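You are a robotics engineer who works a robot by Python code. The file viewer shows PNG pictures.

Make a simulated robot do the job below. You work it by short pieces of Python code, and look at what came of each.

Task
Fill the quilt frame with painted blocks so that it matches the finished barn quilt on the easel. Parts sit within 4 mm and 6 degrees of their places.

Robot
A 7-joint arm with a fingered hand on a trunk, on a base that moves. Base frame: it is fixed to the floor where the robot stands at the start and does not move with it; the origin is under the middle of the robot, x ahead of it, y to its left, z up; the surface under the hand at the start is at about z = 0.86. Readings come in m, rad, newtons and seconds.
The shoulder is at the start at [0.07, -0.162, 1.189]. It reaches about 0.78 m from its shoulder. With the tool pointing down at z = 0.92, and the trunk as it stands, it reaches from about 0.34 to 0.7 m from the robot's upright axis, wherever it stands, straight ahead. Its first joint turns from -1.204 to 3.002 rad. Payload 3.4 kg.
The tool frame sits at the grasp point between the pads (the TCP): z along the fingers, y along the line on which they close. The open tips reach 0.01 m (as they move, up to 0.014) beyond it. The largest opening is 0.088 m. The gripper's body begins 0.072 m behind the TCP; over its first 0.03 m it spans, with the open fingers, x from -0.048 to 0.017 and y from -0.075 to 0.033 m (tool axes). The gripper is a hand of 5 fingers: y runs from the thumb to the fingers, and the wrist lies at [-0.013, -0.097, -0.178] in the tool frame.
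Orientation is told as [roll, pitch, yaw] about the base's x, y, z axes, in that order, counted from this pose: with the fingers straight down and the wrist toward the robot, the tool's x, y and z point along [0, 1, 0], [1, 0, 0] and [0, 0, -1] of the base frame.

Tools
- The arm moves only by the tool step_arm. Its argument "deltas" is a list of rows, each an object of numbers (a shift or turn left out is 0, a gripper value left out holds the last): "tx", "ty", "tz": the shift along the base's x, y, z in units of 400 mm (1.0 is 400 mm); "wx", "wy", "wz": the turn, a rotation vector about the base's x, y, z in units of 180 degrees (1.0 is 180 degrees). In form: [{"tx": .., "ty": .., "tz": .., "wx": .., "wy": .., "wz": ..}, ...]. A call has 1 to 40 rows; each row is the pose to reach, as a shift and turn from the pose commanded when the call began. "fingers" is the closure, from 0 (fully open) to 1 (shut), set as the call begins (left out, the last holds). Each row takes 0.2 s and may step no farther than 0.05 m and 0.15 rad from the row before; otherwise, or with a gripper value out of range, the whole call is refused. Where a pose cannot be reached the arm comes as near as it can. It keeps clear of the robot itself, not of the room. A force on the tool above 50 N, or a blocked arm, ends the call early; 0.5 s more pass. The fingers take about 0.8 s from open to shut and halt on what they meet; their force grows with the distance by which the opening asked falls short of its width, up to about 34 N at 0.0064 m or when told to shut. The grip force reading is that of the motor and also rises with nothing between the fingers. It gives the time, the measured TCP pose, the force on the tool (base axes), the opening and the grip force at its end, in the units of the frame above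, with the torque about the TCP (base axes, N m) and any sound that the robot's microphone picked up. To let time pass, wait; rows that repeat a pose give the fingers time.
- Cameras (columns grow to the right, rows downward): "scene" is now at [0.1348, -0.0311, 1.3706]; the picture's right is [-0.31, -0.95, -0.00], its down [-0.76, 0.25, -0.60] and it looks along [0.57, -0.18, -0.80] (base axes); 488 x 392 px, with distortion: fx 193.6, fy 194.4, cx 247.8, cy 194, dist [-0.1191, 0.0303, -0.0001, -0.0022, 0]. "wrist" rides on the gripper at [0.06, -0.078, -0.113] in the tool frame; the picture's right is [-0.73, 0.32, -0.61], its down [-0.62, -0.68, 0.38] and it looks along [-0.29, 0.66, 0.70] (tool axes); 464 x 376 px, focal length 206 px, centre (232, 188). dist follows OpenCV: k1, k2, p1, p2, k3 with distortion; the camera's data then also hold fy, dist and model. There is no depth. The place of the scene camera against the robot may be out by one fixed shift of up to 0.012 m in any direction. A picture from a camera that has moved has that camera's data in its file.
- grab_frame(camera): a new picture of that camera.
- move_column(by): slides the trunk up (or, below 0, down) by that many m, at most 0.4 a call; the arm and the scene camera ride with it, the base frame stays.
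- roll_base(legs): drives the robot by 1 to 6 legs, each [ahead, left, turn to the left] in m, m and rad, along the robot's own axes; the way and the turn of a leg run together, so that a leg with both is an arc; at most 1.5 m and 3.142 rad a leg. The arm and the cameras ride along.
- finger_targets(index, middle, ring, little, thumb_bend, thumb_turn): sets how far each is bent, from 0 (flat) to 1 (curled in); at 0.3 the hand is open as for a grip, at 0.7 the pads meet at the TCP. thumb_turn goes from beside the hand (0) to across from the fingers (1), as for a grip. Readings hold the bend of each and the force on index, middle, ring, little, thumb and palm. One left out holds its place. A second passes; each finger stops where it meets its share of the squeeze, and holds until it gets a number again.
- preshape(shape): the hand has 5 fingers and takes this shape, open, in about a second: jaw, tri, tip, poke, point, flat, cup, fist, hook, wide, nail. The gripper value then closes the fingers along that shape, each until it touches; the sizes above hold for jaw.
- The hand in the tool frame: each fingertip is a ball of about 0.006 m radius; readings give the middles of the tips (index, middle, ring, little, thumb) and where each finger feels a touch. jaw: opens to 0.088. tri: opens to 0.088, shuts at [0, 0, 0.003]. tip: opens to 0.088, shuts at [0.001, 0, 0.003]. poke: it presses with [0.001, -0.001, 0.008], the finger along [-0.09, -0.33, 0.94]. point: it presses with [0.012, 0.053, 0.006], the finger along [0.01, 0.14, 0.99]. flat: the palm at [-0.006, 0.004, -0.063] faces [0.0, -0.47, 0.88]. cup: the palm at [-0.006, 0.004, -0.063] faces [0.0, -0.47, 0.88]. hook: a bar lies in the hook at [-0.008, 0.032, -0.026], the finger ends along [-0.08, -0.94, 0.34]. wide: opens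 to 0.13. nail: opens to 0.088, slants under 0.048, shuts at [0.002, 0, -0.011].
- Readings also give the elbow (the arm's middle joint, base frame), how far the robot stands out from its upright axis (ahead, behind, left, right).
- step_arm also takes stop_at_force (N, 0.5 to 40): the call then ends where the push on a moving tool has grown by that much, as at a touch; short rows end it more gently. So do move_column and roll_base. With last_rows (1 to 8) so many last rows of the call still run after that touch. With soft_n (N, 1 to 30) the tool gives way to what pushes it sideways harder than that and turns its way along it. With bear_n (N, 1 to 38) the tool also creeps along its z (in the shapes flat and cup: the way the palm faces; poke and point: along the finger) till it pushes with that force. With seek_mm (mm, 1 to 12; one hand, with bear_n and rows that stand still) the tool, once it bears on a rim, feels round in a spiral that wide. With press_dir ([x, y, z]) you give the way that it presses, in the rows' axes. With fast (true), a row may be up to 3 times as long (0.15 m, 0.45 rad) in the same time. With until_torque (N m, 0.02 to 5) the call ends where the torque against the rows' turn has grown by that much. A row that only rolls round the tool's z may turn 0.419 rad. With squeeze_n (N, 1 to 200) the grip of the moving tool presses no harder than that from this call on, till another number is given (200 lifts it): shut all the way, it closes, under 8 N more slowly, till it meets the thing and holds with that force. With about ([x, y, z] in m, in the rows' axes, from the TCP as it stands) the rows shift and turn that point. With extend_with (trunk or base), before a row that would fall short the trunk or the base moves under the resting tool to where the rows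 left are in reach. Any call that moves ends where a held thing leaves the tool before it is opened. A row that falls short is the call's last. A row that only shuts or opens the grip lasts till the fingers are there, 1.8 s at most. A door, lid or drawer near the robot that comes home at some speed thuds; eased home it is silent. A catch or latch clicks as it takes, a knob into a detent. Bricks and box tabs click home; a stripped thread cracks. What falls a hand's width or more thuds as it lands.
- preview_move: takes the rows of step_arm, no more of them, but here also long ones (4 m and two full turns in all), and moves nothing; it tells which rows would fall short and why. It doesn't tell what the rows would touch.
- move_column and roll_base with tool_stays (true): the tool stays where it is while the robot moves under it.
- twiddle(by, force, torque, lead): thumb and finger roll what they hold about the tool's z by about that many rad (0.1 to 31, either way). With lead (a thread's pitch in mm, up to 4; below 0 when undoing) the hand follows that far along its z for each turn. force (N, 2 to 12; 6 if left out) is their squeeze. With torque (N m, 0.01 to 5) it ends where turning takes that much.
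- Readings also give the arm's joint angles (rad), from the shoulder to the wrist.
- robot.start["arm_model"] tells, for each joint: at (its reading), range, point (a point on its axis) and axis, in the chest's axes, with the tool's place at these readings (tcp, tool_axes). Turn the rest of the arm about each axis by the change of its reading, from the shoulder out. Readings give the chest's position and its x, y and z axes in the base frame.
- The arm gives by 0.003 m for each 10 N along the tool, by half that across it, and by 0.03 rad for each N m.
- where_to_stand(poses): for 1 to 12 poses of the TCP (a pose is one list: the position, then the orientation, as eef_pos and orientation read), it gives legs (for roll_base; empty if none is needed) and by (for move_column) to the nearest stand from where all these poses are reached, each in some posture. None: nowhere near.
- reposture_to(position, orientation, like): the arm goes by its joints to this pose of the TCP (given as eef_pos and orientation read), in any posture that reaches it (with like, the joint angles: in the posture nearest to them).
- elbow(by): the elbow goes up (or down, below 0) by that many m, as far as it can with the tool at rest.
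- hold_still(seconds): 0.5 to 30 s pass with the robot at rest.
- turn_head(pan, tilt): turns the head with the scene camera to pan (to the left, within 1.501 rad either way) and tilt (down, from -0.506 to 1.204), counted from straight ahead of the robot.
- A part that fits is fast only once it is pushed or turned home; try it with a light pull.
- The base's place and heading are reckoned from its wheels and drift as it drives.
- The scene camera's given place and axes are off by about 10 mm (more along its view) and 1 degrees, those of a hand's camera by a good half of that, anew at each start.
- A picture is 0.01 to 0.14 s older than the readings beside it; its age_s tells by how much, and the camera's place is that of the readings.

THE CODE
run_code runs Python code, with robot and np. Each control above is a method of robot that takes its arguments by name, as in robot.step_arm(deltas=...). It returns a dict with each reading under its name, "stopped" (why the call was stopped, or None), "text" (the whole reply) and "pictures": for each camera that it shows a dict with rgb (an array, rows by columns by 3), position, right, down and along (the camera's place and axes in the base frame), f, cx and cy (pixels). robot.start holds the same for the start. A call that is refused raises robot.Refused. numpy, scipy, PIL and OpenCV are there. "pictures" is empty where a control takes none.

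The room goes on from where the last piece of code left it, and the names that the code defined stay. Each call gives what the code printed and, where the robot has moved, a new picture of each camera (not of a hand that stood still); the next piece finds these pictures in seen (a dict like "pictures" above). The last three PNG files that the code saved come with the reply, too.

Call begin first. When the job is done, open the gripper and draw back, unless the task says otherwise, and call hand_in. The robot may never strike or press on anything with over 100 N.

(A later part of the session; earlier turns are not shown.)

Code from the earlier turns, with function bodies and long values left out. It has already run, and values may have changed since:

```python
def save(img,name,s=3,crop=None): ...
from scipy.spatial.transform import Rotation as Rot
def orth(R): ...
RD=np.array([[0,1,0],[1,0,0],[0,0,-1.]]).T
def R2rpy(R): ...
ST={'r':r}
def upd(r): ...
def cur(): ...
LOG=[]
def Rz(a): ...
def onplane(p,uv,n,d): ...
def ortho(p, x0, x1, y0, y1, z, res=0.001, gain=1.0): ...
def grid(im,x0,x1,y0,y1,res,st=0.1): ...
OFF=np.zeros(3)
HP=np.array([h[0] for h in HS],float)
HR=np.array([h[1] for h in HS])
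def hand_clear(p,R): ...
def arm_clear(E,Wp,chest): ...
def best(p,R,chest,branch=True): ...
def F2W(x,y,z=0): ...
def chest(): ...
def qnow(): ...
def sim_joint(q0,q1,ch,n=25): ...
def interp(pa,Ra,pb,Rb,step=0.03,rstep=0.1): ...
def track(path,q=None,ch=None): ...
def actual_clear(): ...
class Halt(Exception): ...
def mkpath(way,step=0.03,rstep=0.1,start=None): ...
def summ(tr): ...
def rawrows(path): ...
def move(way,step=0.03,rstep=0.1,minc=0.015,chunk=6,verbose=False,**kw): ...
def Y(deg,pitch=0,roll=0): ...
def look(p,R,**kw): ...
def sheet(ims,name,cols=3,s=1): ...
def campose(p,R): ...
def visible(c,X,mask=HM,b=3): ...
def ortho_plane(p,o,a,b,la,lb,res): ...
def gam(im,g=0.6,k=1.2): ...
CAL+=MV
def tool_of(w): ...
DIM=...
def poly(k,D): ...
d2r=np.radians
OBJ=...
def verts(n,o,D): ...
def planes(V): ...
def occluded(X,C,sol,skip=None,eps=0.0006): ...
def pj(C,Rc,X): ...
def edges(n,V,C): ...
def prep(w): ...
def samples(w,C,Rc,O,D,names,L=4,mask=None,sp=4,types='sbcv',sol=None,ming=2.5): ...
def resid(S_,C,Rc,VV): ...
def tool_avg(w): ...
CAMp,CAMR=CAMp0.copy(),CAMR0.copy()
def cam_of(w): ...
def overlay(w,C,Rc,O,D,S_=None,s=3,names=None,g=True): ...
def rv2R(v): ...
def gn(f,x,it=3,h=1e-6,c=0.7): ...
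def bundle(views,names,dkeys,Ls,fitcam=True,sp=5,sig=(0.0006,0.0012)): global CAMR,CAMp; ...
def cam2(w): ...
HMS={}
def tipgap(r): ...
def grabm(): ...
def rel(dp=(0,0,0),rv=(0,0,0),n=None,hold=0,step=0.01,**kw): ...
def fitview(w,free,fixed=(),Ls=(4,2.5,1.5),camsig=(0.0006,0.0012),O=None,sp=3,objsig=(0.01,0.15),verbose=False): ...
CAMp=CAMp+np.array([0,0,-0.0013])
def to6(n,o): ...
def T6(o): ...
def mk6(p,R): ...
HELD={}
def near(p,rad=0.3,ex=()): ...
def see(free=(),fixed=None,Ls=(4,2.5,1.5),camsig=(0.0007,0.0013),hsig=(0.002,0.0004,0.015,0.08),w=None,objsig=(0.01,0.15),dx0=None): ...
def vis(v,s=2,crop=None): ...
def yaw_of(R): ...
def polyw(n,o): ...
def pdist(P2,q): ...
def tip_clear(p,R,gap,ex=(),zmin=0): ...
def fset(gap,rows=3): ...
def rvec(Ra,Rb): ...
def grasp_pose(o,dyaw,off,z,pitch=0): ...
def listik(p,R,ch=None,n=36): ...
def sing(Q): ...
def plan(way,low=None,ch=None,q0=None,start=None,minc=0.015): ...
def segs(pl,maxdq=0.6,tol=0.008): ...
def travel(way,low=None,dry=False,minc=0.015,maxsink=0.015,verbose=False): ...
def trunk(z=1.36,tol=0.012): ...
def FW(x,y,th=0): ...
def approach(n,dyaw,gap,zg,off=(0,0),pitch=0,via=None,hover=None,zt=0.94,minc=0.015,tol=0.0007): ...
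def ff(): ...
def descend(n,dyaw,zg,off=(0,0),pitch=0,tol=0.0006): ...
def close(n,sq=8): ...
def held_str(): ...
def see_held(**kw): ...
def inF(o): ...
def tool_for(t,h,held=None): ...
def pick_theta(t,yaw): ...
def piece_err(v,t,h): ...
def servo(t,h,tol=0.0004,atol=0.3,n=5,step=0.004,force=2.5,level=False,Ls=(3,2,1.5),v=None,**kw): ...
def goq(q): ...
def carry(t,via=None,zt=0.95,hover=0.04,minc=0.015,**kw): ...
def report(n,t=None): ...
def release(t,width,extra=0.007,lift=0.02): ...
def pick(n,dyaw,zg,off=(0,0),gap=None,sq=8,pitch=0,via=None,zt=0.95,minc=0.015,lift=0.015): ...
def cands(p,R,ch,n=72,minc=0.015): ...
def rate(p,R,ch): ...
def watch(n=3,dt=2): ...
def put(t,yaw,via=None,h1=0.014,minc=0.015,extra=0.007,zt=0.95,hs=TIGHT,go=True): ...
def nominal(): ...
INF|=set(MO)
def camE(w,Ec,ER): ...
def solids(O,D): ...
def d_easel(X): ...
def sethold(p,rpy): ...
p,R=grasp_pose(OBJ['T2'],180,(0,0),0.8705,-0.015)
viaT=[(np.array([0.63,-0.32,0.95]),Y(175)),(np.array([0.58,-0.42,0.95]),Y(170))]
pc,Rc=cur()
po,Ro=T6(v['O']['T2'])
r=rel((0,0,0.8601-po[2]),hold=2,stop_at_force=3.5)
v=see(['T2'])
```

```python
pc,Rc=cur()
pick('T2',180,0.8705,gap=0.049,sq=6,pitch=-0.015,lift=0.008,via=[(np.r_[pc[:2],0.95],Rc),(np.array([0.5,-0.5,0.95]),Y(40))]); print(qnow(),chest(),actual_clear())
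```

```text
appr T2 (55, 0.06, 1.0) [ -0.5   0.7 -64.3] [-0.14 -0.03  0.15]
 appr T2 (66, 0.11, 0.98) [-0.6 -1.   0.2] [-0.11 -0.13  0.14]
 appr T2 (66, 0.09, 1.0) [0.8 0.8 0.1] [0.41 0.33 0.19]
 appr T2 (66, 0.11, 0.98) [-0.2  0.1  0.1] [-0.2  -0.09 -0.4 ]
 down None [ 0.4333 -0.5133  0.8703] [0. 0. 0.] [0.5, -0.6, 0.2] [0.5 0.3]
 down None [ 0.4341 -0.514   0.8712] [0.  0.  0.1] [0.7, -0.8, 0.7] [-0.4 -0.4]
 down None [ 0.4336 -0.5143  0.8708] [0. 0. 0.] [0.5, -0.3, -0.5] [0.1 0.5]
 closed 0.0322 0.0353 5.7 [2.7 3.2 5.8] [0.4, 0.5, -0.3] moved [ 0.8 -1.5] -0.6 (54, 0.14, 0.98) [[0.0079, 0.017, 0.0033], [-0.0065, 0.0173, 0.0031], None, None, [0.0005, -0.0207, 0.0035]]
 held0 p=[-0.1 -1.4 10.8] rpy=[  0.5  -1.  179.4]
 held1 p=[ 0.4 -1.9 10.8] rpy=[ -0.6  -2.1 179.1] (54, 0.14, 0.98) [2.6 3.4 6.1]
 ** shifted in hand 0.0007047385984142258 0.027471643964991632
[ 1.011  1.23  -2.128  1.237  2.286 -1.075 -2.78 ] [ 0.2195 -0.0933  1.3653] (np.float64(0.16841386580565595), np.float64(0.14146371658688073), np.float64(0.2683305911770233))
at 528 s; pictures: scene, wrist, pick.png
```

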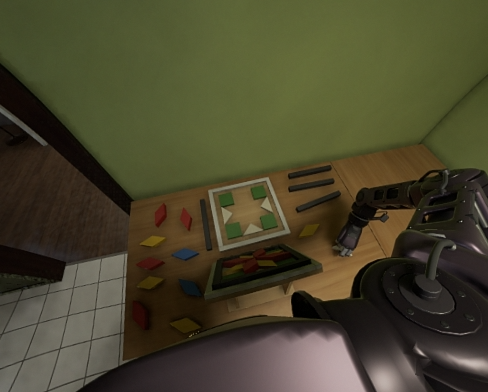

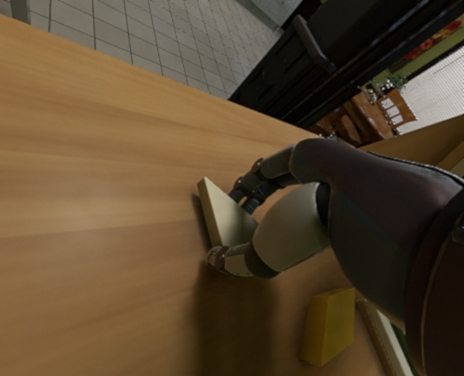

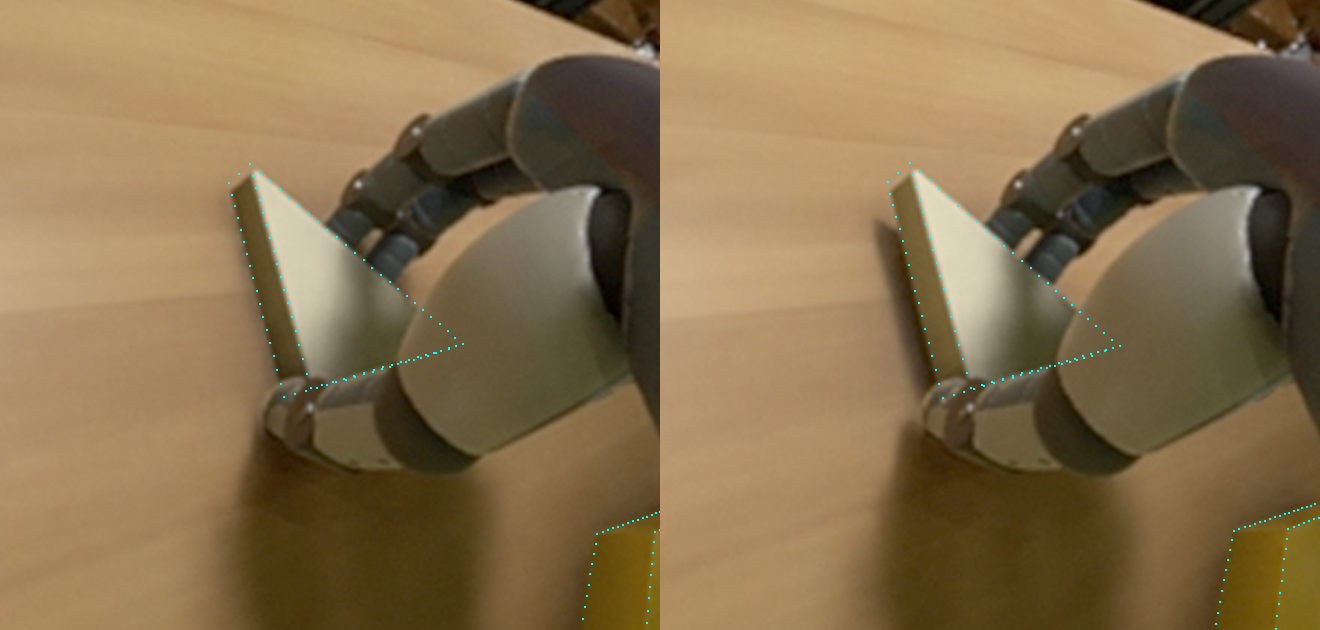

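```python
sethold([0.1,-1.6,10.8],[0.2,-1.0,179.3])
v=put(FW(0.076,0,180),0,via=[(np.array([0.56,-0.46,0.95]),Y(100)),(np.array([0.66,-0.34,0.95]),Y(30))])
print(qnow(),chest(),actual_clear())
def survey(poses):
    out=[]
    for p,R in poses:
        travel([(np.array(p),R)]); upd(robot.hold_still(seconds=0.5)); out.append(grabm())
    return out
SP=[((0.745,-0.25,0.95),Y(0,0.35)),((0.72,-0.31,0.95),Y(10,0.3)),((0.72,-0.23,0.96),Y(45,0.35)),((0.68,-0.16,0.96),Y(90,0.3)),((0.63,-0.21,0.97),Y(130,0.1))]
fset(0.02)
pc,Rc=cur(); travel([(np.r_[pc[:2],0.95],Rc)])
SV=survey(SP)
sheet(SV,'a.png',3)
```

```text
in hand change [-0.1 -1.1 -0.5] 2.4 0.0346
  servo h=14.0 [ -0.7  -0.4 -53.3] 0.33 tilt [ 0.3 -0.1] (49, 0.6, 0.49) (352, 0.1, 0.92) [2.7 3.3 6.1] [0.3, 1.0, -0.1]
  servo h=14.0 [ 0.1 -0.3  0.5] -0.56 tilt [0.2 0.2] (50, 0.35, 0.82) (341, 0.15, 0.94) [2.  4.  5.8] [-0.2, 0.2, 0.0]
  servo h=2.0 [  0.1  -0.3 -11.5] -0.56 tilt [0.2 0.2] (50, 0.35, 0.82) (341, 0.15, 0.94) [2.  4.  5.8] [-0.2, 0.2, 0.0]
  servo h=2.0 [-0.4  1.2  1.2] 0.03 tilt [0.2 0.1] (51, 0.1, 0.98) (334, 0.16, 0.96) [1.9 3.9 5.8] [-0.4, 0.9, 0.2]
  servo h=2.0 [-0.2 -0.9 -0.8] 0.18 tilt [0.3 0.1] (50, 0.28, 0.86) (333, 0.14, 0.93) [2.5 3.7 6.2] [0.6, 1.0, -0.1]
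  servo h=2.0 [ 1.1 -0.4 -0.1] 0.18 tilt [0.4 0.1] (53, 0.31, 0.87) (332, 0.15, 0.95) [2.5 3.7 6.2] [-0.5, 0.3, 0.2]
  servo h=2.0 [-1.  -0.4  0.5] 0.21 tilt [0.4 0. ] (52, 0.22, 0.88) (334, 0.19, 0.93) [2.6 3.6 6.3] [-1.2, 0.2, 0.2]
  servo h=2.0 [ 0.3  0.3 -1. ] -0.4 tilt [0.4 0.2] (54, 0.27, 0.8) (333, 0.19, 0.97) [2.5 3.7 6.2] [0.4, 0.6, -0.6]
  servo h=0.1 [ 0.3  0.3 -2.9] -0.4 tilt [0.4 0.2] (54, 0.27, 0.8) (333, 0.19, 0.97) [2.5 3.7 6.2] [0.4, 0.6, -0.6]
  servo h=0.1 [ 0.4 -0.5  0.6] 0.06 tilt [0.3 0.2] (52, 0.1, 0.94) (328, 0.15, 0.94) [2.5 3.7 6.2] [-0.4, -0.3, 0.2]
  servo h=0.1 [ 0.6  0.7 -0.1] 0.16 tilt [0.4 0.2] (53, 0.21, 0.92) (333, 0.17, 0.95) [2.6 3.7 6.2] [-0.7, -0.9, 0.0]
  servo h=0.1 [-0.8 -0.6 -0.5] 0.13 tilt [0.4 0.1] (55, 0.24, 0.91) (334, 0.16, 0.96) [2.5 3.8 6.2] [0.4, -0.5, 0.0]
  servo h=0.1 [-0.5  0.4  0.1] -0.37 tilt [0.  0.3] (54, 0.21, 0.91) (330, 0.18, 0.96) [2.5 3.8 6.2] [0.3, 0.1, 0.6]
  servo h=0.1 [ 0.6 -0.8 -0.7] 0.16 tilt [0.1 0.4] (55, 0.22, 0.89) (333, 0.17, 0.92) [2.5 3.7 6.2] [-0.7, 0.2, 0.4]
  servo h=0.1 [-0.2  0.1 -0.2] 0.11 tilt [0.1 0.4] (54, 0.19, 0.91) (331, 0.18, 0.94) [2.5 3.7 6.2] [0.6, 0.1, -0.2]
 released T2: in frame [75.2 -0.3] err [-0.77 -0.26] mm -0.69 deg (55, 0.09, 0.96) [0.  0.8 0. ] [-0.7, 0.2, 0.4]
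 lifted None T2: in frame [75.2 -0.4] err [-0.76 -0.4 ] mm -0.76 deg (64, 0.08, 0.94)
[ 0.88   0.625 -1.506  1.421  0.34  -0.86   1.312] [ 0.2206 -0.0922  1.3653] (np.float64(0.08447745164812503), np.float64(0.15557988113055532), np.float64(0.03325613934844677))
at 570 s; pictures: scene, wrist, put.png, a.png
```

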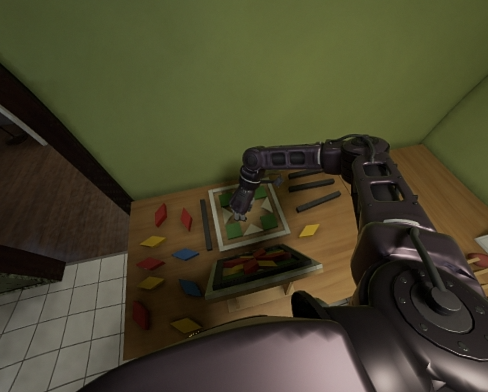

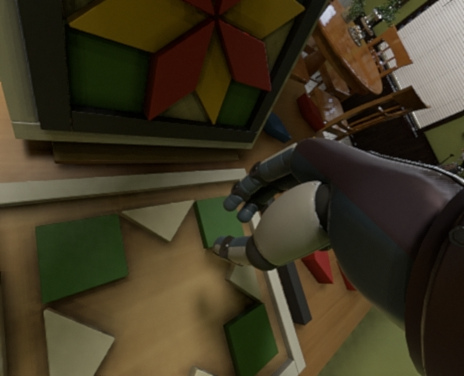

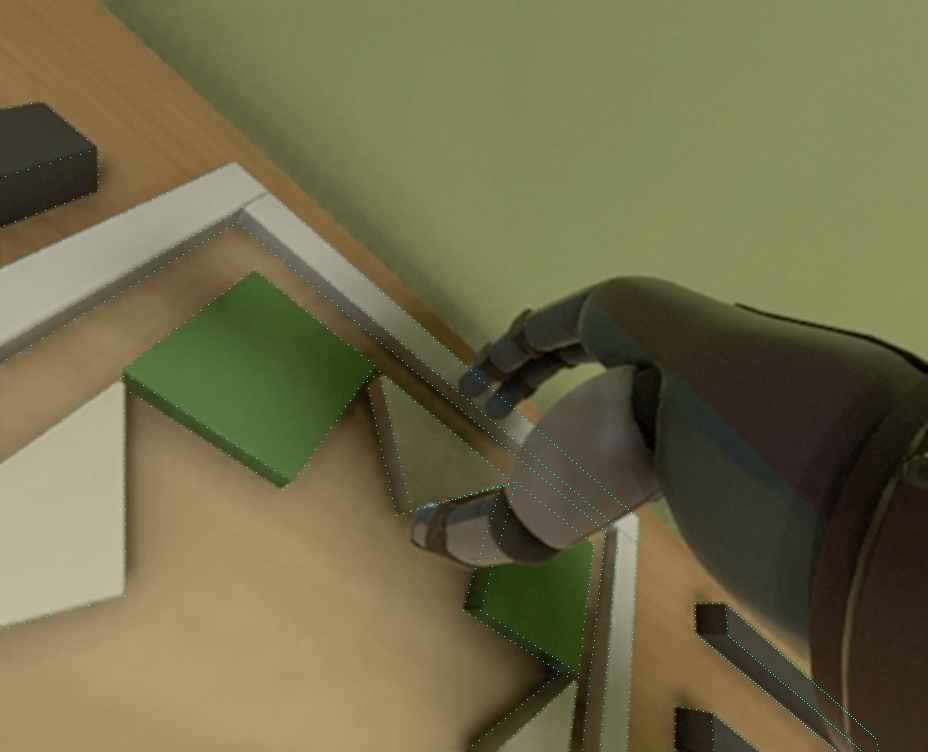

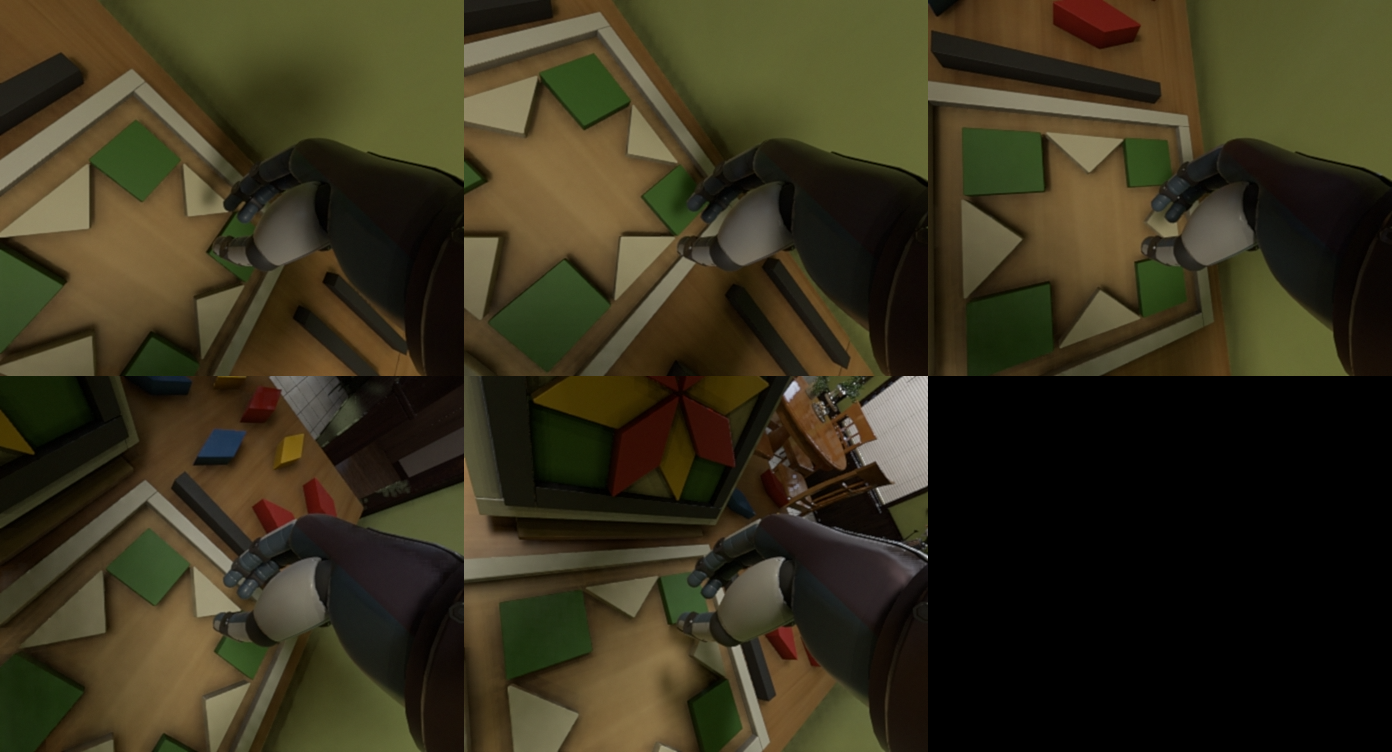

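```python
_edges=edges
def edges(n,V,C):
    E=_edges(n,V,C)
    return [e for e in E if not(e[0]<4)] if n=='F' else E
inframe=lambda:[n for n in OBJ if n in INF]
D0=dict(DIM)
SS,rs,sd=bundle(SV,['F']+inframe(),['fo','fi','ft','ff','hG','hT','sq','tri'],[3,2,1.5,1.5],fitcam=False,sp=3)
print({k:round(float(v)*1000,2) for k,v in DIM.items()},OBJ['F'])
for n in inframe(): print(report(n))
def local_poly(n): return (polyw(n,OBJ[n])-OBJ['F'][:2])@Rz(OBJ['F'][2])[:2,:2]
def lanes():
    for nm_,d in dict(far=(1,0),left=(0,1),near=(-1,0),right=(0,-1)).items():
        print(nm_,{n:round(float((DIM['fi']/2-(local_poly(n)@d).max())*1000),1) for n in inframe() if (local_poly(n)@d).max()>0.09})
lanes()
```

```text
3 3863 mad 0.11
2 3975 mad 0.108
1.5 3973 mad 0.107
1.5 3972 mad 0.108
{'sq': 54.92, 'tri': 54.48, 'dia': 54.72, 'bl': 209.92, 'bw': 18.8, 'hG': 11.08, 'hT': 11.24, 'hY': 18.71, 'hR': 26.2, 'hB': 18.72, 'hK': 19.34, 'fo': 264.87, 'fi': 232.78, 'ft': 879.83, 'ff': 871.06, 'zt': 860.0} [ 0.6858 -0.2294 -0.0477]
G1: in frame [-68.  -68.5] err [-0.04 -0.66] mm -0.16 deg
G2: in frame [-68.2  67.6] err [-0.15 -0.19] mm -0.10 deg
G3: in frame [68.3 67.6] err [ 0.8  -0.23] mm 0.38 deg
G4: in frame [ 68.4 -69.1] err [ 0.58 -1.15] mm 0.22 deg
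T1: in frame [-77.5  -0. ] err [-1.08  0.02] mm 0.16 deg
T2: in frame [75.4 -0.9] err [-0.34 -0.98] mm -0.50 deg
T3: in frame [  1.  -76.6] err [ 1.17 -0.62] mm -0.37 deg
T4: in frame [ 0.3 75. ] err [ 0.6  -0.99] mm -1.93 deg
far {'G3': 20.4, 'G4': 20.4, 'T2': 21.4}
left {'G2': 21.3, 'G3': 21.1, 'T4': 20.9}
near {'G1': 20.8, 'G2': 20.7, 'T1': 19.5}
right {'G1': 20.4, 'G4': 19.7, 'T3': 20.3}
at 570 s; pictures: none, as the robot has not moved
```

```python
DIM.update(fo=0.2644,fi=0.2324,ft=0.8801,ff=0.872,hG=0.0103,hT=0.0104,sq=0.0548,tri=0.0546)
SS,rs,sd=bundle(SV,['F']+inframe(),[],[1.5],fitcam=False,sp=3); lanes()
tc=dict(position=CAMp,right=CAMR[:,0],down=CAMR[:,1],along=CAMR[:,2],f=206.2,cx=232.,cy=188.)
m=HMS[0.68][0]; pts_=[(u,np.nonzero(m[:,u])[0].min()-1) for u in range(228,320,6)]
print(onplane(tc,pts_,[1,0,0],0.008).round(3)[:,1:].T)
pts_=[(u,np.nonzero(m[:,u])[0].max()+1) for u in range(214,290,6)]
print(onplane(tc,pts_,[1,0,0],0.0).round(3)[:,1:].T)
def cd(w):
    C,Rc=cam2(w); return dict(position=C,right=Rc[:,0],down=Rc[:,1],along=Rc[:,2],f=206.2,cx=232.,cy=188.,rgb=w['rgb'])
B=(0.7,0.9,-0.72,0.25)
save(np.vstack([grid(gam(ortho(cd(CAL[i]),*B,0.86,0.0007)),*B,0.0007,0.05) for i in (11,15,19)]),'a.png',1)
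```

```text
1.5 3787 mad 0.125
far {'G3': 20.4, 'G4': 20.5, 'T2': 21.3}
left {'G2': 21.2, 'G3': 21.1, 'T4': 20.7}
near {'G1': 20.7, 'G2': 20.6, 'T1': 19.3}
right {'G1': 20.3, 'G4': 19.6, 'T3': 20.1}
[[ 0.028  0.036  0.043  0.043  0.047  0.055  0.049  0.047  0.046  0.044  0.044  0.044  0.04   0.039  0.034  0.03 ]
 [ 0.012  0.008  0.004 -0.004 -0.01  -0.015 -0.024 -0.031 -0.037 -0.043 -0.048 -0.053 -0.059 -0.063 -0.068 -0.072]]
[[-0.026 -0.03  -0.034 -0.037 -0.039 -0.039 -0.039 -0.041 -0.043 -0.043 -0.042 -0.041 -0.041]
 [ 0.007 -0.003 -0.011 -0.019 -0.025 -0.03  -0.034 -0.039 -0.044 -0.047 -0.051 -0.053 -0.057]]
at 570 s; pictures: a.png
```

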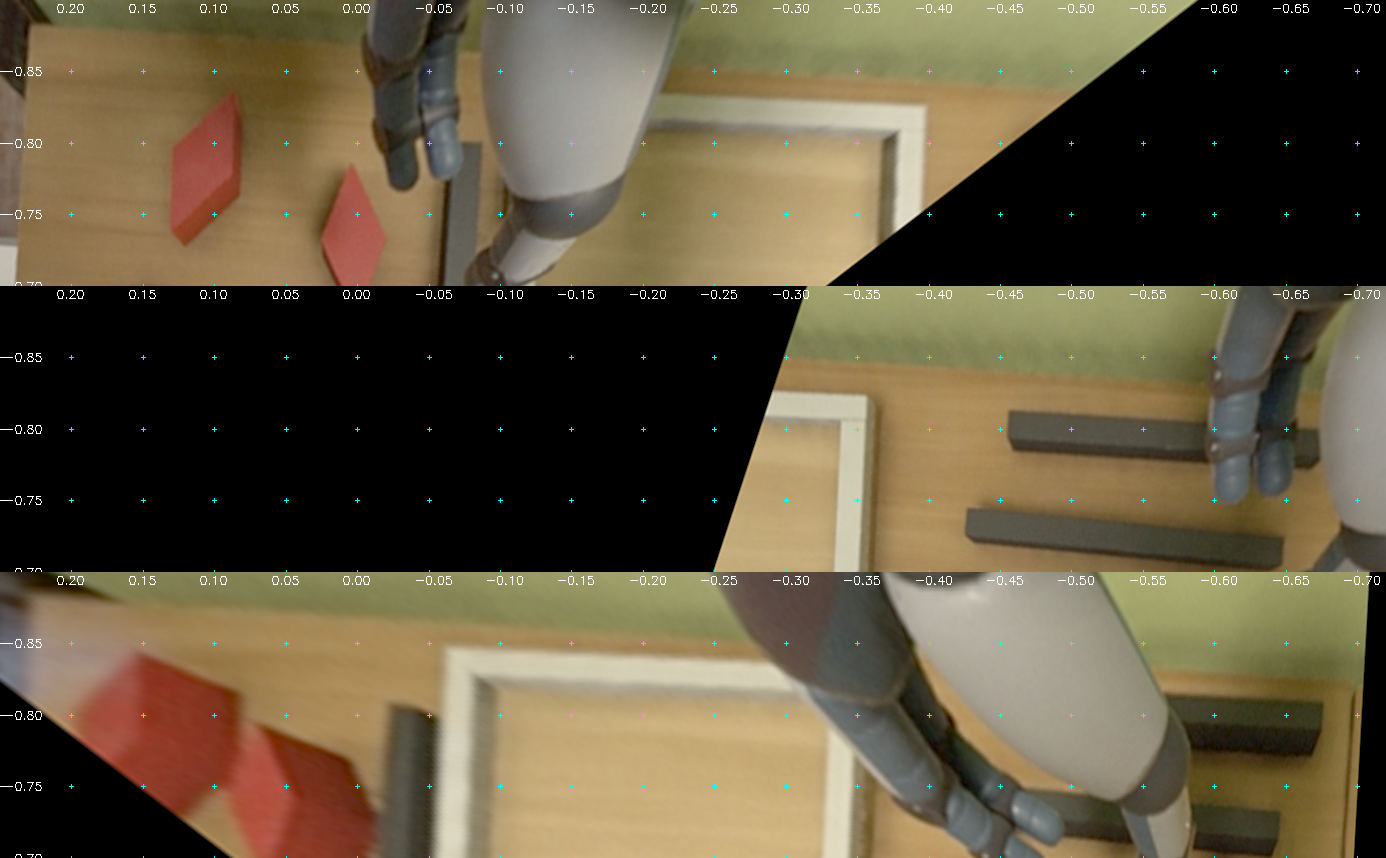

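```python
wn=np.array([np.cos(d2r(-3.6)),np.sin(d2r(-3.6)),0])
def d_wall(X): return (np.array([0.852,-0.22,0])+OFF-np.asarray(X))@wn
HP[8]=(0.007,0.034,-0.02); HP[9]=(-0.012,0.034,-0.02); HR[8]=HR[9]=0.010
for n in ('K1','K2','K3','K4'):
    for k in (90,-90):
        p,R=grasp_pose(OBJ[n],k,(0,0),0.8785); print(n,k,round(np.degrees(yaw_of(R))),np.round(hand_clear(p,R),3),*rate(p,R,chest()))
pick('K3',-90,0.8785,gap=0.030,sq=12,lift=0.012,via=[(np.array([0.68,-0.35,0.96]),Y(40))]); print(qnow(),chest(),actual_clear())
save(vis(ST['v'],2),'a.png',1)
```

```text
K1 90 86 [0.095 0.117] (0.0, [1.0, 0.3, -1.8, 1.1, 1.9, -0.5, -1.0]) (0.0, [1.2, 0.4, -1.9, 1.4, 1.8, -0.5, -0.8])
K1 -90 -94 [0.094 0.089] None None
K2 90 -176 [0.192 0.053] None None
K2 -90 4 [0.147 0.146] (0.0, [-0.0, 1.0, -0.3, 1.3, 1.3, -0.5, -0.3]) (0.0, [-0.2, 1.1, -0.1, 1.5, 1.2, -0.6, -0.1])
K3 90 175 [ 0.245 -0.033] None None
K3 -90 -5 [0.197 0.065] (0.0, [0.4, 0.8, -0.5, 0.9, 1.2, -0.5, -0.2]) (0.0, [0.5, 1.1, -0.8, 1.2, 1.1, -0.6, 0.2])
K4 90 177 [ 0.31  -0.102] None None
K4 -90 -3 [ 0.256 -0.005] None (0.0, [1.0, 0.8, -1.3, 0.6, 1.9, -0.5, -0.5])
 appr K3 (179, 0.07, 0.98) [  0.5   0.1 -54.8] [ 0.15 -0.2  -0.15]
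 appr K3 (179, 0.07, 0.96) [0.4 1.  1.6] [-0.22  0.1   0.08]
 appr K3 (175, 0.07, 0.96) [ 1.3 -0.4 -0.7] [-0.19  0.11  0.07]
 appr K3 (181, 0.08, 0.97) [-1.3 -0.2 -0.1] [ 0.26 -0.03  0.11]
 appr K3 (170, 0.08, 0.96) [ 0.2  0.2 -0.1] [ 0.24 -0.06  0.1 ]
 down None [ 0.72   -0.5362  0.8795] [0.  0.  0.1] [-0.5, -0.3, -0.2] [-0.1 -0.1]
 down None [ 0.7199 -0.5362  0.8786] [0.  0.  0.1] [-0.4, -0.3, -0.3] [-0.  0.]
 closed 0.0129 0.0144 12.1 [ 7.1  5.5 12.6] [0.2, 0.4, 0.5] moved [ 1.2 -0.2] 3.2 (184, 0.17, 0.95) [[0.0084, 0.0084, 0.0039], [-0.008, 0.0087, 0.0033], None, None, [-0.0016, -0.0098, 0.0035]]
 held0 p=[-0.8 -0.1 18.7] rpy=[-0.   0.  92.7]
 held1 p=[-0.5 -0.4 18.4] rpy=[ 0.7  0.7 91.2] (174, 0.06, 0.98) [ 7.2  5.1 12.3]
 ** shifted in hand 0.0005253713926487573 0.03167236348152884
[ 0.34   0.82  -0.4    0.998  1.033 -0.611 -0.159] [ 0.2196 -0.0916  1.3652] (np.float64(0.08204201038072809), np.float64(0.20154999917465982), np.float64(0.06419721495505805))
at 589 s; pictures: scene, wrist, pick.png, a.png
```

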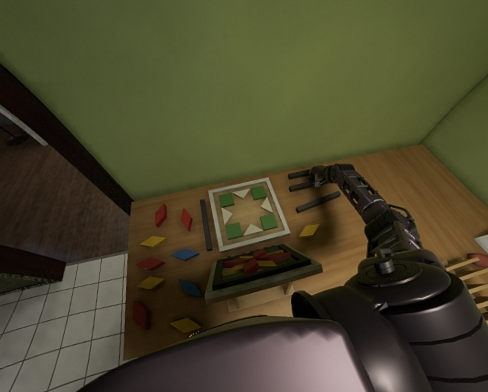

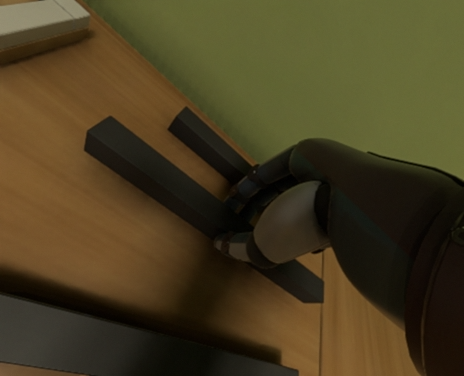

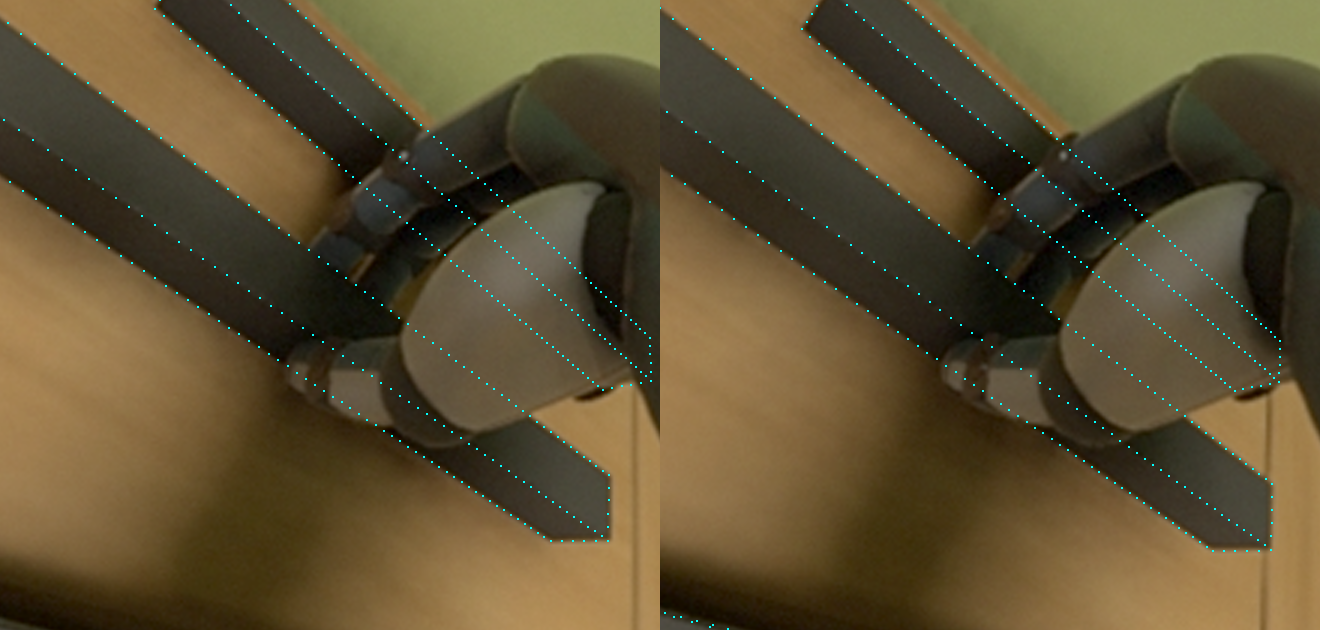

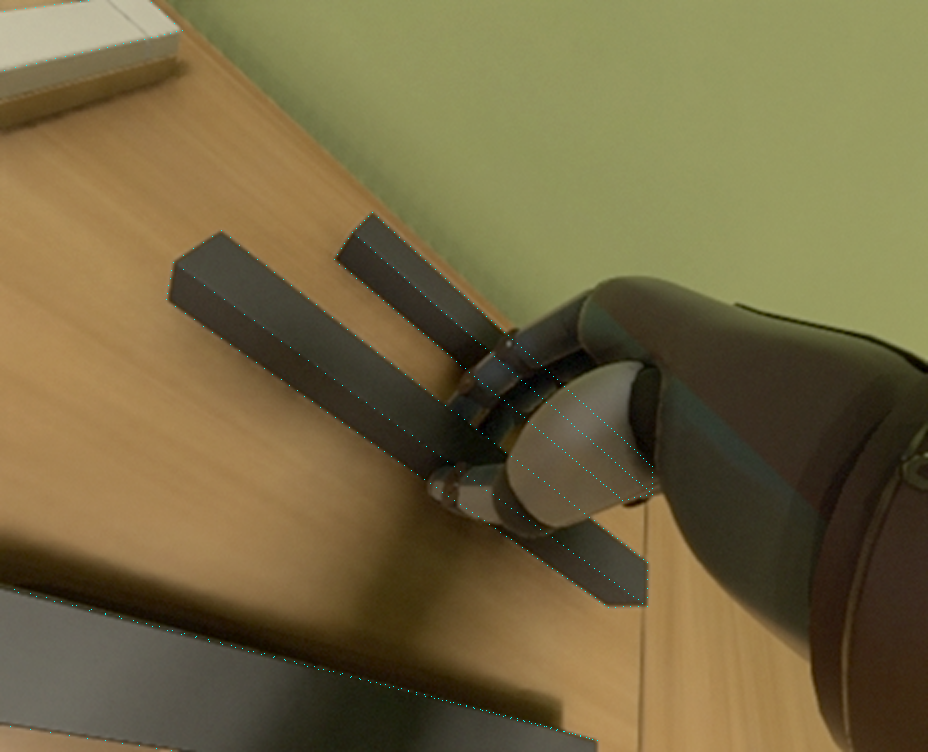

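```python
v=watch(2,2); HELD['p'],HELD['R']=v['h']
BARH=(0.001,0.0006,0.02,0.03)
def servo(t,h,tol=0.0004,atol=0.3,n=5,step=0.004,force=3.5,level=False,Ls=(3,2,1.5),v=None,track=False,ztol=None,tol2=None,**kw):
    ztol=max(tol,0.0006) if ztol is None else ztol
    for k in range(n+1):
        if v is None or k: v=see(Ls=Ls,**kw)
        if track: HELD['p'],HELD['R']=v['h']
        dp,da,po,tilt=piece_err(v,t,h); dl=Rz(-t[2])@dp
        print('  servo h=%.1f'%(h*1000),(dl*1000).round(1),round(np.degrees(da),2),'tilt',np.degrees(Rz(-t[2])[:2,:2]@tilt).round(1),'hand',(v['h'][0]*1000).round(1),v['info'].get(HELD['n']),ff(),ST['r']['force'])
        v['ok']=abs(dl[1])<tol and abs(dl[0])<(tol2 or tol) and abs(dp[2])<ztol and abs(da)<d2r(atol)
        if v['ok'] or k==n: break
        if np.abs(dp[:2]).max()>0.012 or abs(da)>0.15: raise Halt('servo error large')
        rv=np.r_[-tilt if level else (0,0),da]; arm=po-v['p']
        r=rel(dp-np.cross(rv,arm),rv,hold=3,step=step,stop_at_force=force)
        if r['stopped'] or 'short' in r['text']:
            v=see(Ls=Ls,**kw); print('  STOP',r['stopped'],r['force'],(piece_err(v,t,h)[0]*1000).round(1)); v['stopped']=True; v['ok']=False; return v
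    return v
t=pick_theta(FW(0.1061,0.010,90),0); ST['t']=t
carry(t,via=[(np.array([0.73,-0.4,0.95]),Y(-3))],minc=0.005)
v=servo(t,0.02,tol=0.001,atol=0.5,step=0.012,level=True,track=True,hsig=BARH,Ls=(5,3,1.5))
v=servo(t,0.0125,tol=0.0003,tol2=0.001,atol=0.15,level=True,track=True,hsig=BARH,v=v,n=10,ztol=0.001)
save(vis(v,3),'a.png',1); print(actual_clear())
```

```text
watch [-0.5 -0.5 18.3] [ 0.7  0.6 91.2] [ 7.2  5.  12.2] 0.0138 (178, 0.06, 0.97)
  watch [-0.5 -0.5 18.3] [ 0.8  0.6 91.2] [ 7.1  5.  12.2] 0.0138 (176, 0.06, 0.98)
  servo h=20.0 [ -1.    0.5 -39.9] -0.65 tilt [0.1 0.7] hand [-0.7 -0.2 18.6] (168, 0.06, 0.99) [ 6.3  5.5 11.6] [0.3, -0.7, -0.1]
  servo h=20.0 [ 1.8 -0.3  0.7] 0.32 tilt [0.3 0.5] hand [-0.7 -0.2 18.7] (152, 0.07, 0.99) [ 6.3  5.5 11.6] [0.6, 0.6, -0.5]
  servo h=20.0 [-0.8  0.7 -0.6] -0.19 tilt [-0.1  0. ] hand [-0.7 -0.2 18.6] (155, 0.06, 0.97) [ 6.4  5.5 11.5] [0.1, -0.1, -0.2]
  servo h=12.5 [-0.8  0.7 -8.1] -0.19 tilt [-0.1  0. ] hand [-0.7 -0.2 18.6] (155, 0.06, 0.97) [ 6.4  5.5 11.5] [0.1, -0.1, -0.2]
  servo h=12.5 [-0.3 -0.1  0.8] 1.26 tilt [ 0.8 -0.1] hand [-0.2 -0.2 18.7] (163, 0.07, 0.99) [ 6.5  5.2 11.7] [0.5, -0.6, -0.5]
  servo h=12.5 [ 0.3 -0.8 -0.4] -1.39 tilt [ 0.1 -1.1] hand [-0.5 -0.3 18.8] (149, 0.07, 0.89) [ 6.4  5.4 11.7] [-0.5, -0.3, 0.6]
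  servo h=12.5 [-0.5  1.8 -0.6] 0.27 tilt [-0.6  0.4] hand [-0.4 -0.1 18.9] (149, 0.06, 0.98) [ 6.4  5.4 11.8] [0.2, -0.1, -1.2]
  servo h=12.5 [ 0.1 -0.7 -0.2] 0.52 tilt [0.5 0. ] hand [-0.2 -0.1 19. ] (149, 0.06, 0.96) [ 6.9  5.4 12.3] [-0.1, -0.2, -0.6]
  servo h=12.5 [0.  0.7 0.7] -0.06 tilt [0.1 0.1] hand [-0.3 -0.1 19. ] (148, 0.06, 0.97) [ 6.9  5.4 12.4] [-0.6, -0.2, -0.5]
  servo h=12.5 [ 0.3 -0.3 -0.7] 0.01 tilt [-0.   0.2] hand [-0.3 -0.1 18.9] (151, 0.06, 0.98) [ 7.   5.4 12.5] [-0.2, 0.9, -1.3]
  servo h=12.5 [-0.5 -0.1 -0.1] -0.34 tilt [-0.2 -0.6] hand [-0.1 -0.1 18.9] (152, 0.08, 0.98) [ 7.3  5.1 12.5] [0.0, -0.7, -0.6]
  servo h=12.5 [-0.1 -0.3 -0.4] -1.35 tilt [ 0.1 -0.9] hand [ 0.1 -0.3 18.8] (147, 0.09, 0.89) [ 7.4  5.1 12.5] [0.3, 1.0, -0.7]
  servo h=12.5 [0.7 0.4 0.8] -0.03 tilt [-0.5  0.2] hand [ 0.2 -0.2 18.8] (150, 0.07, 0.99) [ 7.3  5.1 12.5] [0.7, 0.5, 0.4]
  servo h=12.5 [-0.6 -0.6  0.7] 1.1 tilt [0.1 0.1] hand [ 0.3 -0.2 19. ] (152, 0.07, 0.97) [ 7.7  4.9 12.4] [0.8, -1.2, 0.1]
(np.float64(0.0807429240226391), np.float64(0.17725150480342516), np.float64(0.014287896487022445))
at 612 s; pictures: scene, wrist, a.png
```

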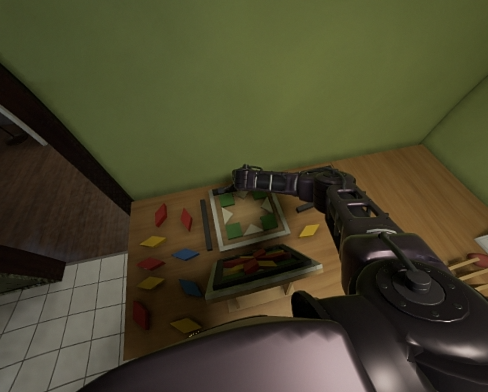

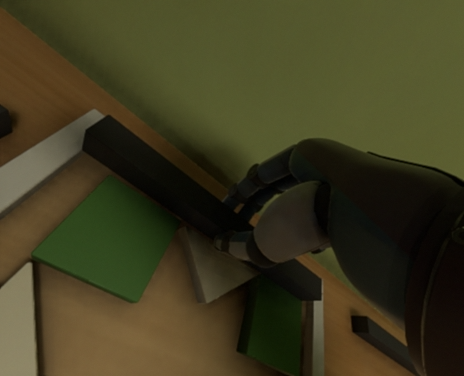

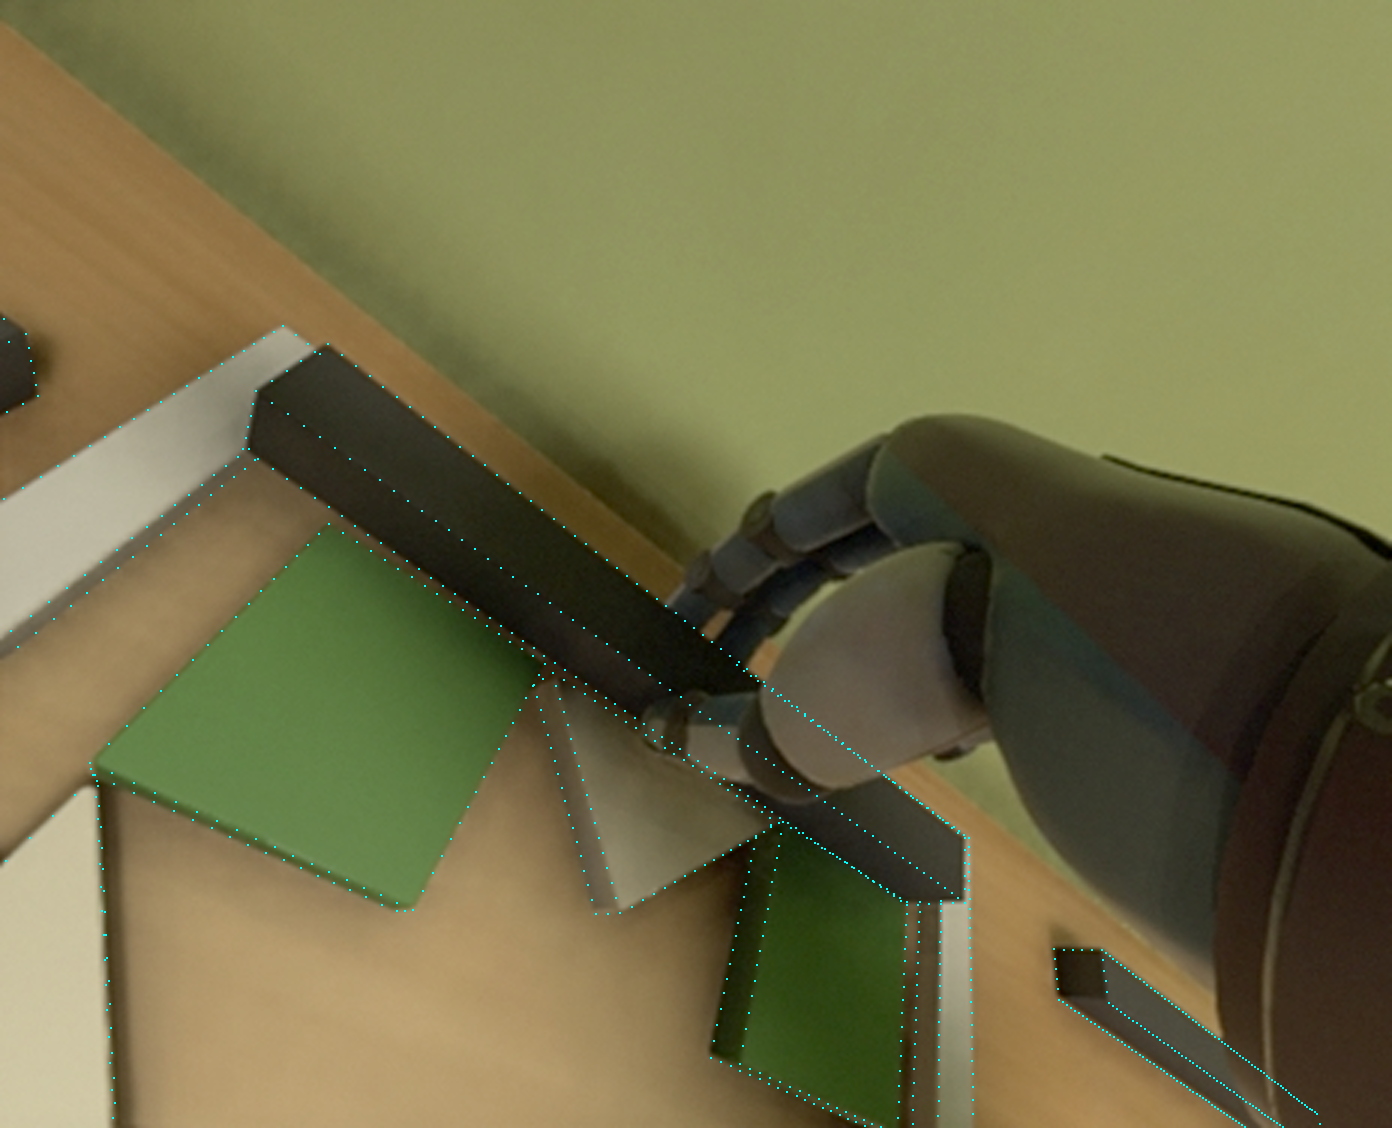

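```python
for w in LOG[-14:]:
    v=see(w=w,Ls=(4,3,2,1.5),hsig=(0.001,0.0006,0.02,0.03))
    print(np.degrees(R2rpy(v['R'])).round(2),np.degrees(w['r']['orientation']).round(2),(v['p']*1000).round(1),'| hand',(v['h'][0]*1000).round(1),np.degrees(Rot.from_matrix(RD@v['h'][1]).as_euler('xyz')).round(2),np.degrees(v['sd'][-3:]).round(2),w['r']['finger forces'][:2],w['age_s'])
```

```text
[-0.11  0.08 -5.04] [-0.06  0.06 -5.04] [ 719.2 -535.6  890.9] | hand [-0.4 -0.5 18.4] [ 0.85  0.67 91.17] [0.34 0.19 0.13] [7.1, 5.0] 0.035
[ 1.03 -0.77 -3.69] [ 0.97 -0.69 -3.72] [ 792.8 -223.1  950.6] | hand [-0.6 -0.1 18.7] [ 1.06  1.74 91.58] [0.4  0.21 0.14] [6.3, 5.5] 0.029
[ 1.18 -0.6  -4.68] [ 1.15 -0.57 -4.76] [ 792.  -225.9  910. ] | hand [-0.7 -0.2 18.8] [ 1.18  1.67 91.65] [0.5  0.22 0.15] [6.3, 5.5] 0.028
[ 1.63 -1.15 -4.2 ] [ 1.55 -1.15 -4.24] [ 792.9 -223.5  911.3] | hand [-0.7 -0.2 18.7] [ 1.27  1.65 91.68] [0.47 0.21 0.14] [6.4, 5.5] 0.027
[ 1.62 -1.18 -4.12] [ 1.55 -1.15 -4.24] [ 792.1 -224.4  902.5] | hand [-0.2 -0.2 18.8] [ 2.18  1.54 90.14] [0.5  0.21 0.15] [6.5, 5.2] 0.027
[ 2.07 -1.7  -3.2 ] [ 2.06 -1.72 -3.15] [ 791.2 -224.8  903.7] | hand [-0.6 -0.3 18.7] [ 1.73  0.84 91.9 ] [0.58 0.23 0.16] [6.4, 5.4] 0.026
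[ 0.73 -2.15 -4.72] [ 0.63 -2.18 -4.64] [ 793.6 -223.8  904. ] | hand [-0.4 -0.1 19. ] [ 1.5   1.04 91.75] [0.58 0.22 0.15] [6.4, 5.4] 0.026
[ 1.04 -1.38 -4.46] [ 1.03 -1.32 -4.41] [ 791.2 -224.6  903.7] | hand [-0.2 -0.1 19. ] [ 1.87  1.   91.24] [0.56 0.22 0.15] [6.9, 5.4] 0.025
[ 0.96 -1.71 -3.91] [ 0.86 -1.66 -3.95] [ 792.5 -224.5  902.8] | hand [-0.3 -0.1 18.9] [ 1.72  0.94 91.29] [0.6  0.22 0.15] [6.9, 5.4] 0.025
[ 0.95 -1.79 -3.93] [ 0.86 -1.66 -3.95] [ 791.4 -224.8  904.1] | hand [-0.3 -0.1 18.9] [ 1.75  1.04 91.24] [0.54 0.22 0.15] [7.0, 5.4] 0.024
[ 1.5  -1.89 -3.94] [ 1.38 -1.83 -3.84] [ 791.7 -224.2  903.4] | hand [-0.2 -0.1 18.8] [ 1.65  0.79 91.57] [0.52 0.21 0.15] [7.3, 5.1] 0.023
[ 0.8  -1.54 -3.94] [ 0.69 -1.49 -3.9 ] [ 791.8 -224.7  903.6] | hand [ 0.1 -0.3 18.8] [ 1.69 -0.19 92.56] [0.57 0.22 0.15] [7.4, 5.1] 0.023
[-0.23 -2.03 -5.19] [-0.23 -2.01 -5.1 ] [ 792.2 -225.2  902.5] | hand [ 0.2 -0.2 18.9] [ 1.57 -0.06 92.49] [0.55 0.21 0.14] [7.3, 5.1] 0.022
[-0.12 -1.52 -5.65] [-0.23 -1.49 -5.67] [ 791.4 -224.1  902.8] | hand [ 0.3 -0.2 19. ] [ 1.69 -0.06 91.83] [0.53 0.21 0.14] [7.7, 4.9] 0.022
at 612 s; pictures: none, as the robot has not moved
```

```python
def line(v):
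    dp,da,po,tilt=piece_err(v,ST['t'],0); t=ST['t']
    return f"tool {np.degrees(R2rpy(v['R'])).round(2)} {(v['p']*1000).round(1)} hand {(v['h'][0]*1000).round(1)} {np.degrees(Rot.from_matrix(RD@v['h'][1]).as_euler('xyz')).round(2)} err {(Rz(-t[2])@dp*1000).round(1)} {np.degrees(da):.2f} ff {ff()}"
r=rel((0,0,0.012),hold=2); v=see(hsig=BARH); print(line(v))
for k in range(10):
    r=rel((0,0,0.003*(-1)**k),hold=2,n=1 if k<5 else 6); v=see(hsig=BARH); print(line(v))
for k in range(3):
    r=rel((0,0,0),hold=2); v=see(hsig=BARH); print(line(v))
```

```text
tool [-0.16 -1.45 -5.73] [ 792.  -222.5  915.5] hand [ 0.4 -0.2 18.8] [ 1.45  0.17 89.37] err [ -2.2  -0.2 -24.7] 3.66 ff [ 7.5  4.7 12.2]
tool [-0.12 -1.47 -5.71] [ 791.4 -222.5  918.4] hand [ 0.3 -0.5 18.6] [ 1.84  0.05 89.85] err [ -2.2  -1.  -27.8] 3.16 ff [ 7.2  4.6 11.9]
tool [-0.11 -1.46 -5.72] [ 790.8 -221.6  914.6] hand [-0.2 -0.4 18.9] [ 1.15 -0.06 91.76] err [ -2.5  -1.6 -23.8] 1.25 ff [ 6.5  5.2 11.8]
tool [-0.12 -1.46 -5.73] [ 790.7 -222.1  918. ] hand [-0.1 -0.3 18.9] [ 1.21 -0.03 91.77] err [ -2.2  -1.6 -27.2] 1.26 ff [ 6.6  5.3 12. ]
tool [-0.11 -1.44 -5.69] [ 791.9 -222.9  915. ] hand [-0.2 -0.4 18.8] [ 1.22 -0.08 91.8 ] err [ -1.3  -0.4 -24.1] 1.19 ff [ 6.7  5.3 11.8]
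tool [-0.12 -1.47 -5.69] [ 792.  -223.   917.9] hand [-0.1 -0.3 18.9] [ 1.19 -0.03 91.77] err [ -1.2  -0.3 -27. ] 1.21 ff [ 6.6  5.3 11.8]
tool [-0.09 -1.49 -5.68] [ 790.3 -223.4  914.8] hand [-0.6 -0.2 18.6] [ 1.23  1.62 89.61] err [ -0.3  -1.8 -24.2] 3.40 ff [ 6.8  5.5 12.3]
tool [-0.13 -1.48 -5.72] [ 791.2 -223.4  918. ] hand [-0.9 -0.3 18.7] [ 1.17  1.71 90.92] err [ -0.   -0.9 -27.3] 2.14 ff [ 6.4  5.7 12.1]
tool [-0.09 -1.5  -5.72] [ 790.4 -222.8  915. ] hand [-0.9 -0.2 18.7] [ 1.21  1.74 90.91] err [ -0.7  -1.8 -24.3] 2.14 ff [ 6.4  5.7 12. ]
tool [-0.11 -1.46 -5.69] [ 791.3 -223.4  918.5] hand [-0.9 -0.2 18.7] [ 1.16  1.73 90.92] err [ -0.1  -0.9 -27.8] 2.11 ff [ 6.4  5.6 11.9]
tool [-0.11 -1.43 -5.7 ] [ 791.9 -223.4  914.9] hand [-0.9 -0.3 18.7] [ 1.08  1.15 92.08] err [ -0.1  -0.3 -24.2] 0.94 ff [ 7.1  5.2 12.3]
tool [-0.1  -1.44 -5.71] [ 791.9 -223.4  915. ] hand [-0.9 -0.3 18.7] [ 1.07  1.15 92.08] err [ -0.   -0.3 -24.2] 0.95 ff [ 7.1  5.2 12.3]
tool [-0.11 -1.43 -5.7 ] [ 791.9 -223.4  915. ] hand [-0.9 -0.3 18.7] [ 1.03  1.14 92.09] err [ -0.1  -0.3 -24.2] 0.93 ff [ 7.1  5.3 12.4]
tool [-0.1  -1.43 -5.71] [ 791.9 -223.4  915. ] hand [-0.9 -0.3 18.8] [ 1.03  1.14 92.09] err [ -0.1  -0.3 -24.2] 0.94 ff [ 7.1  5.2 12.2]
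at 628 s; pictures: scene, wrist
```

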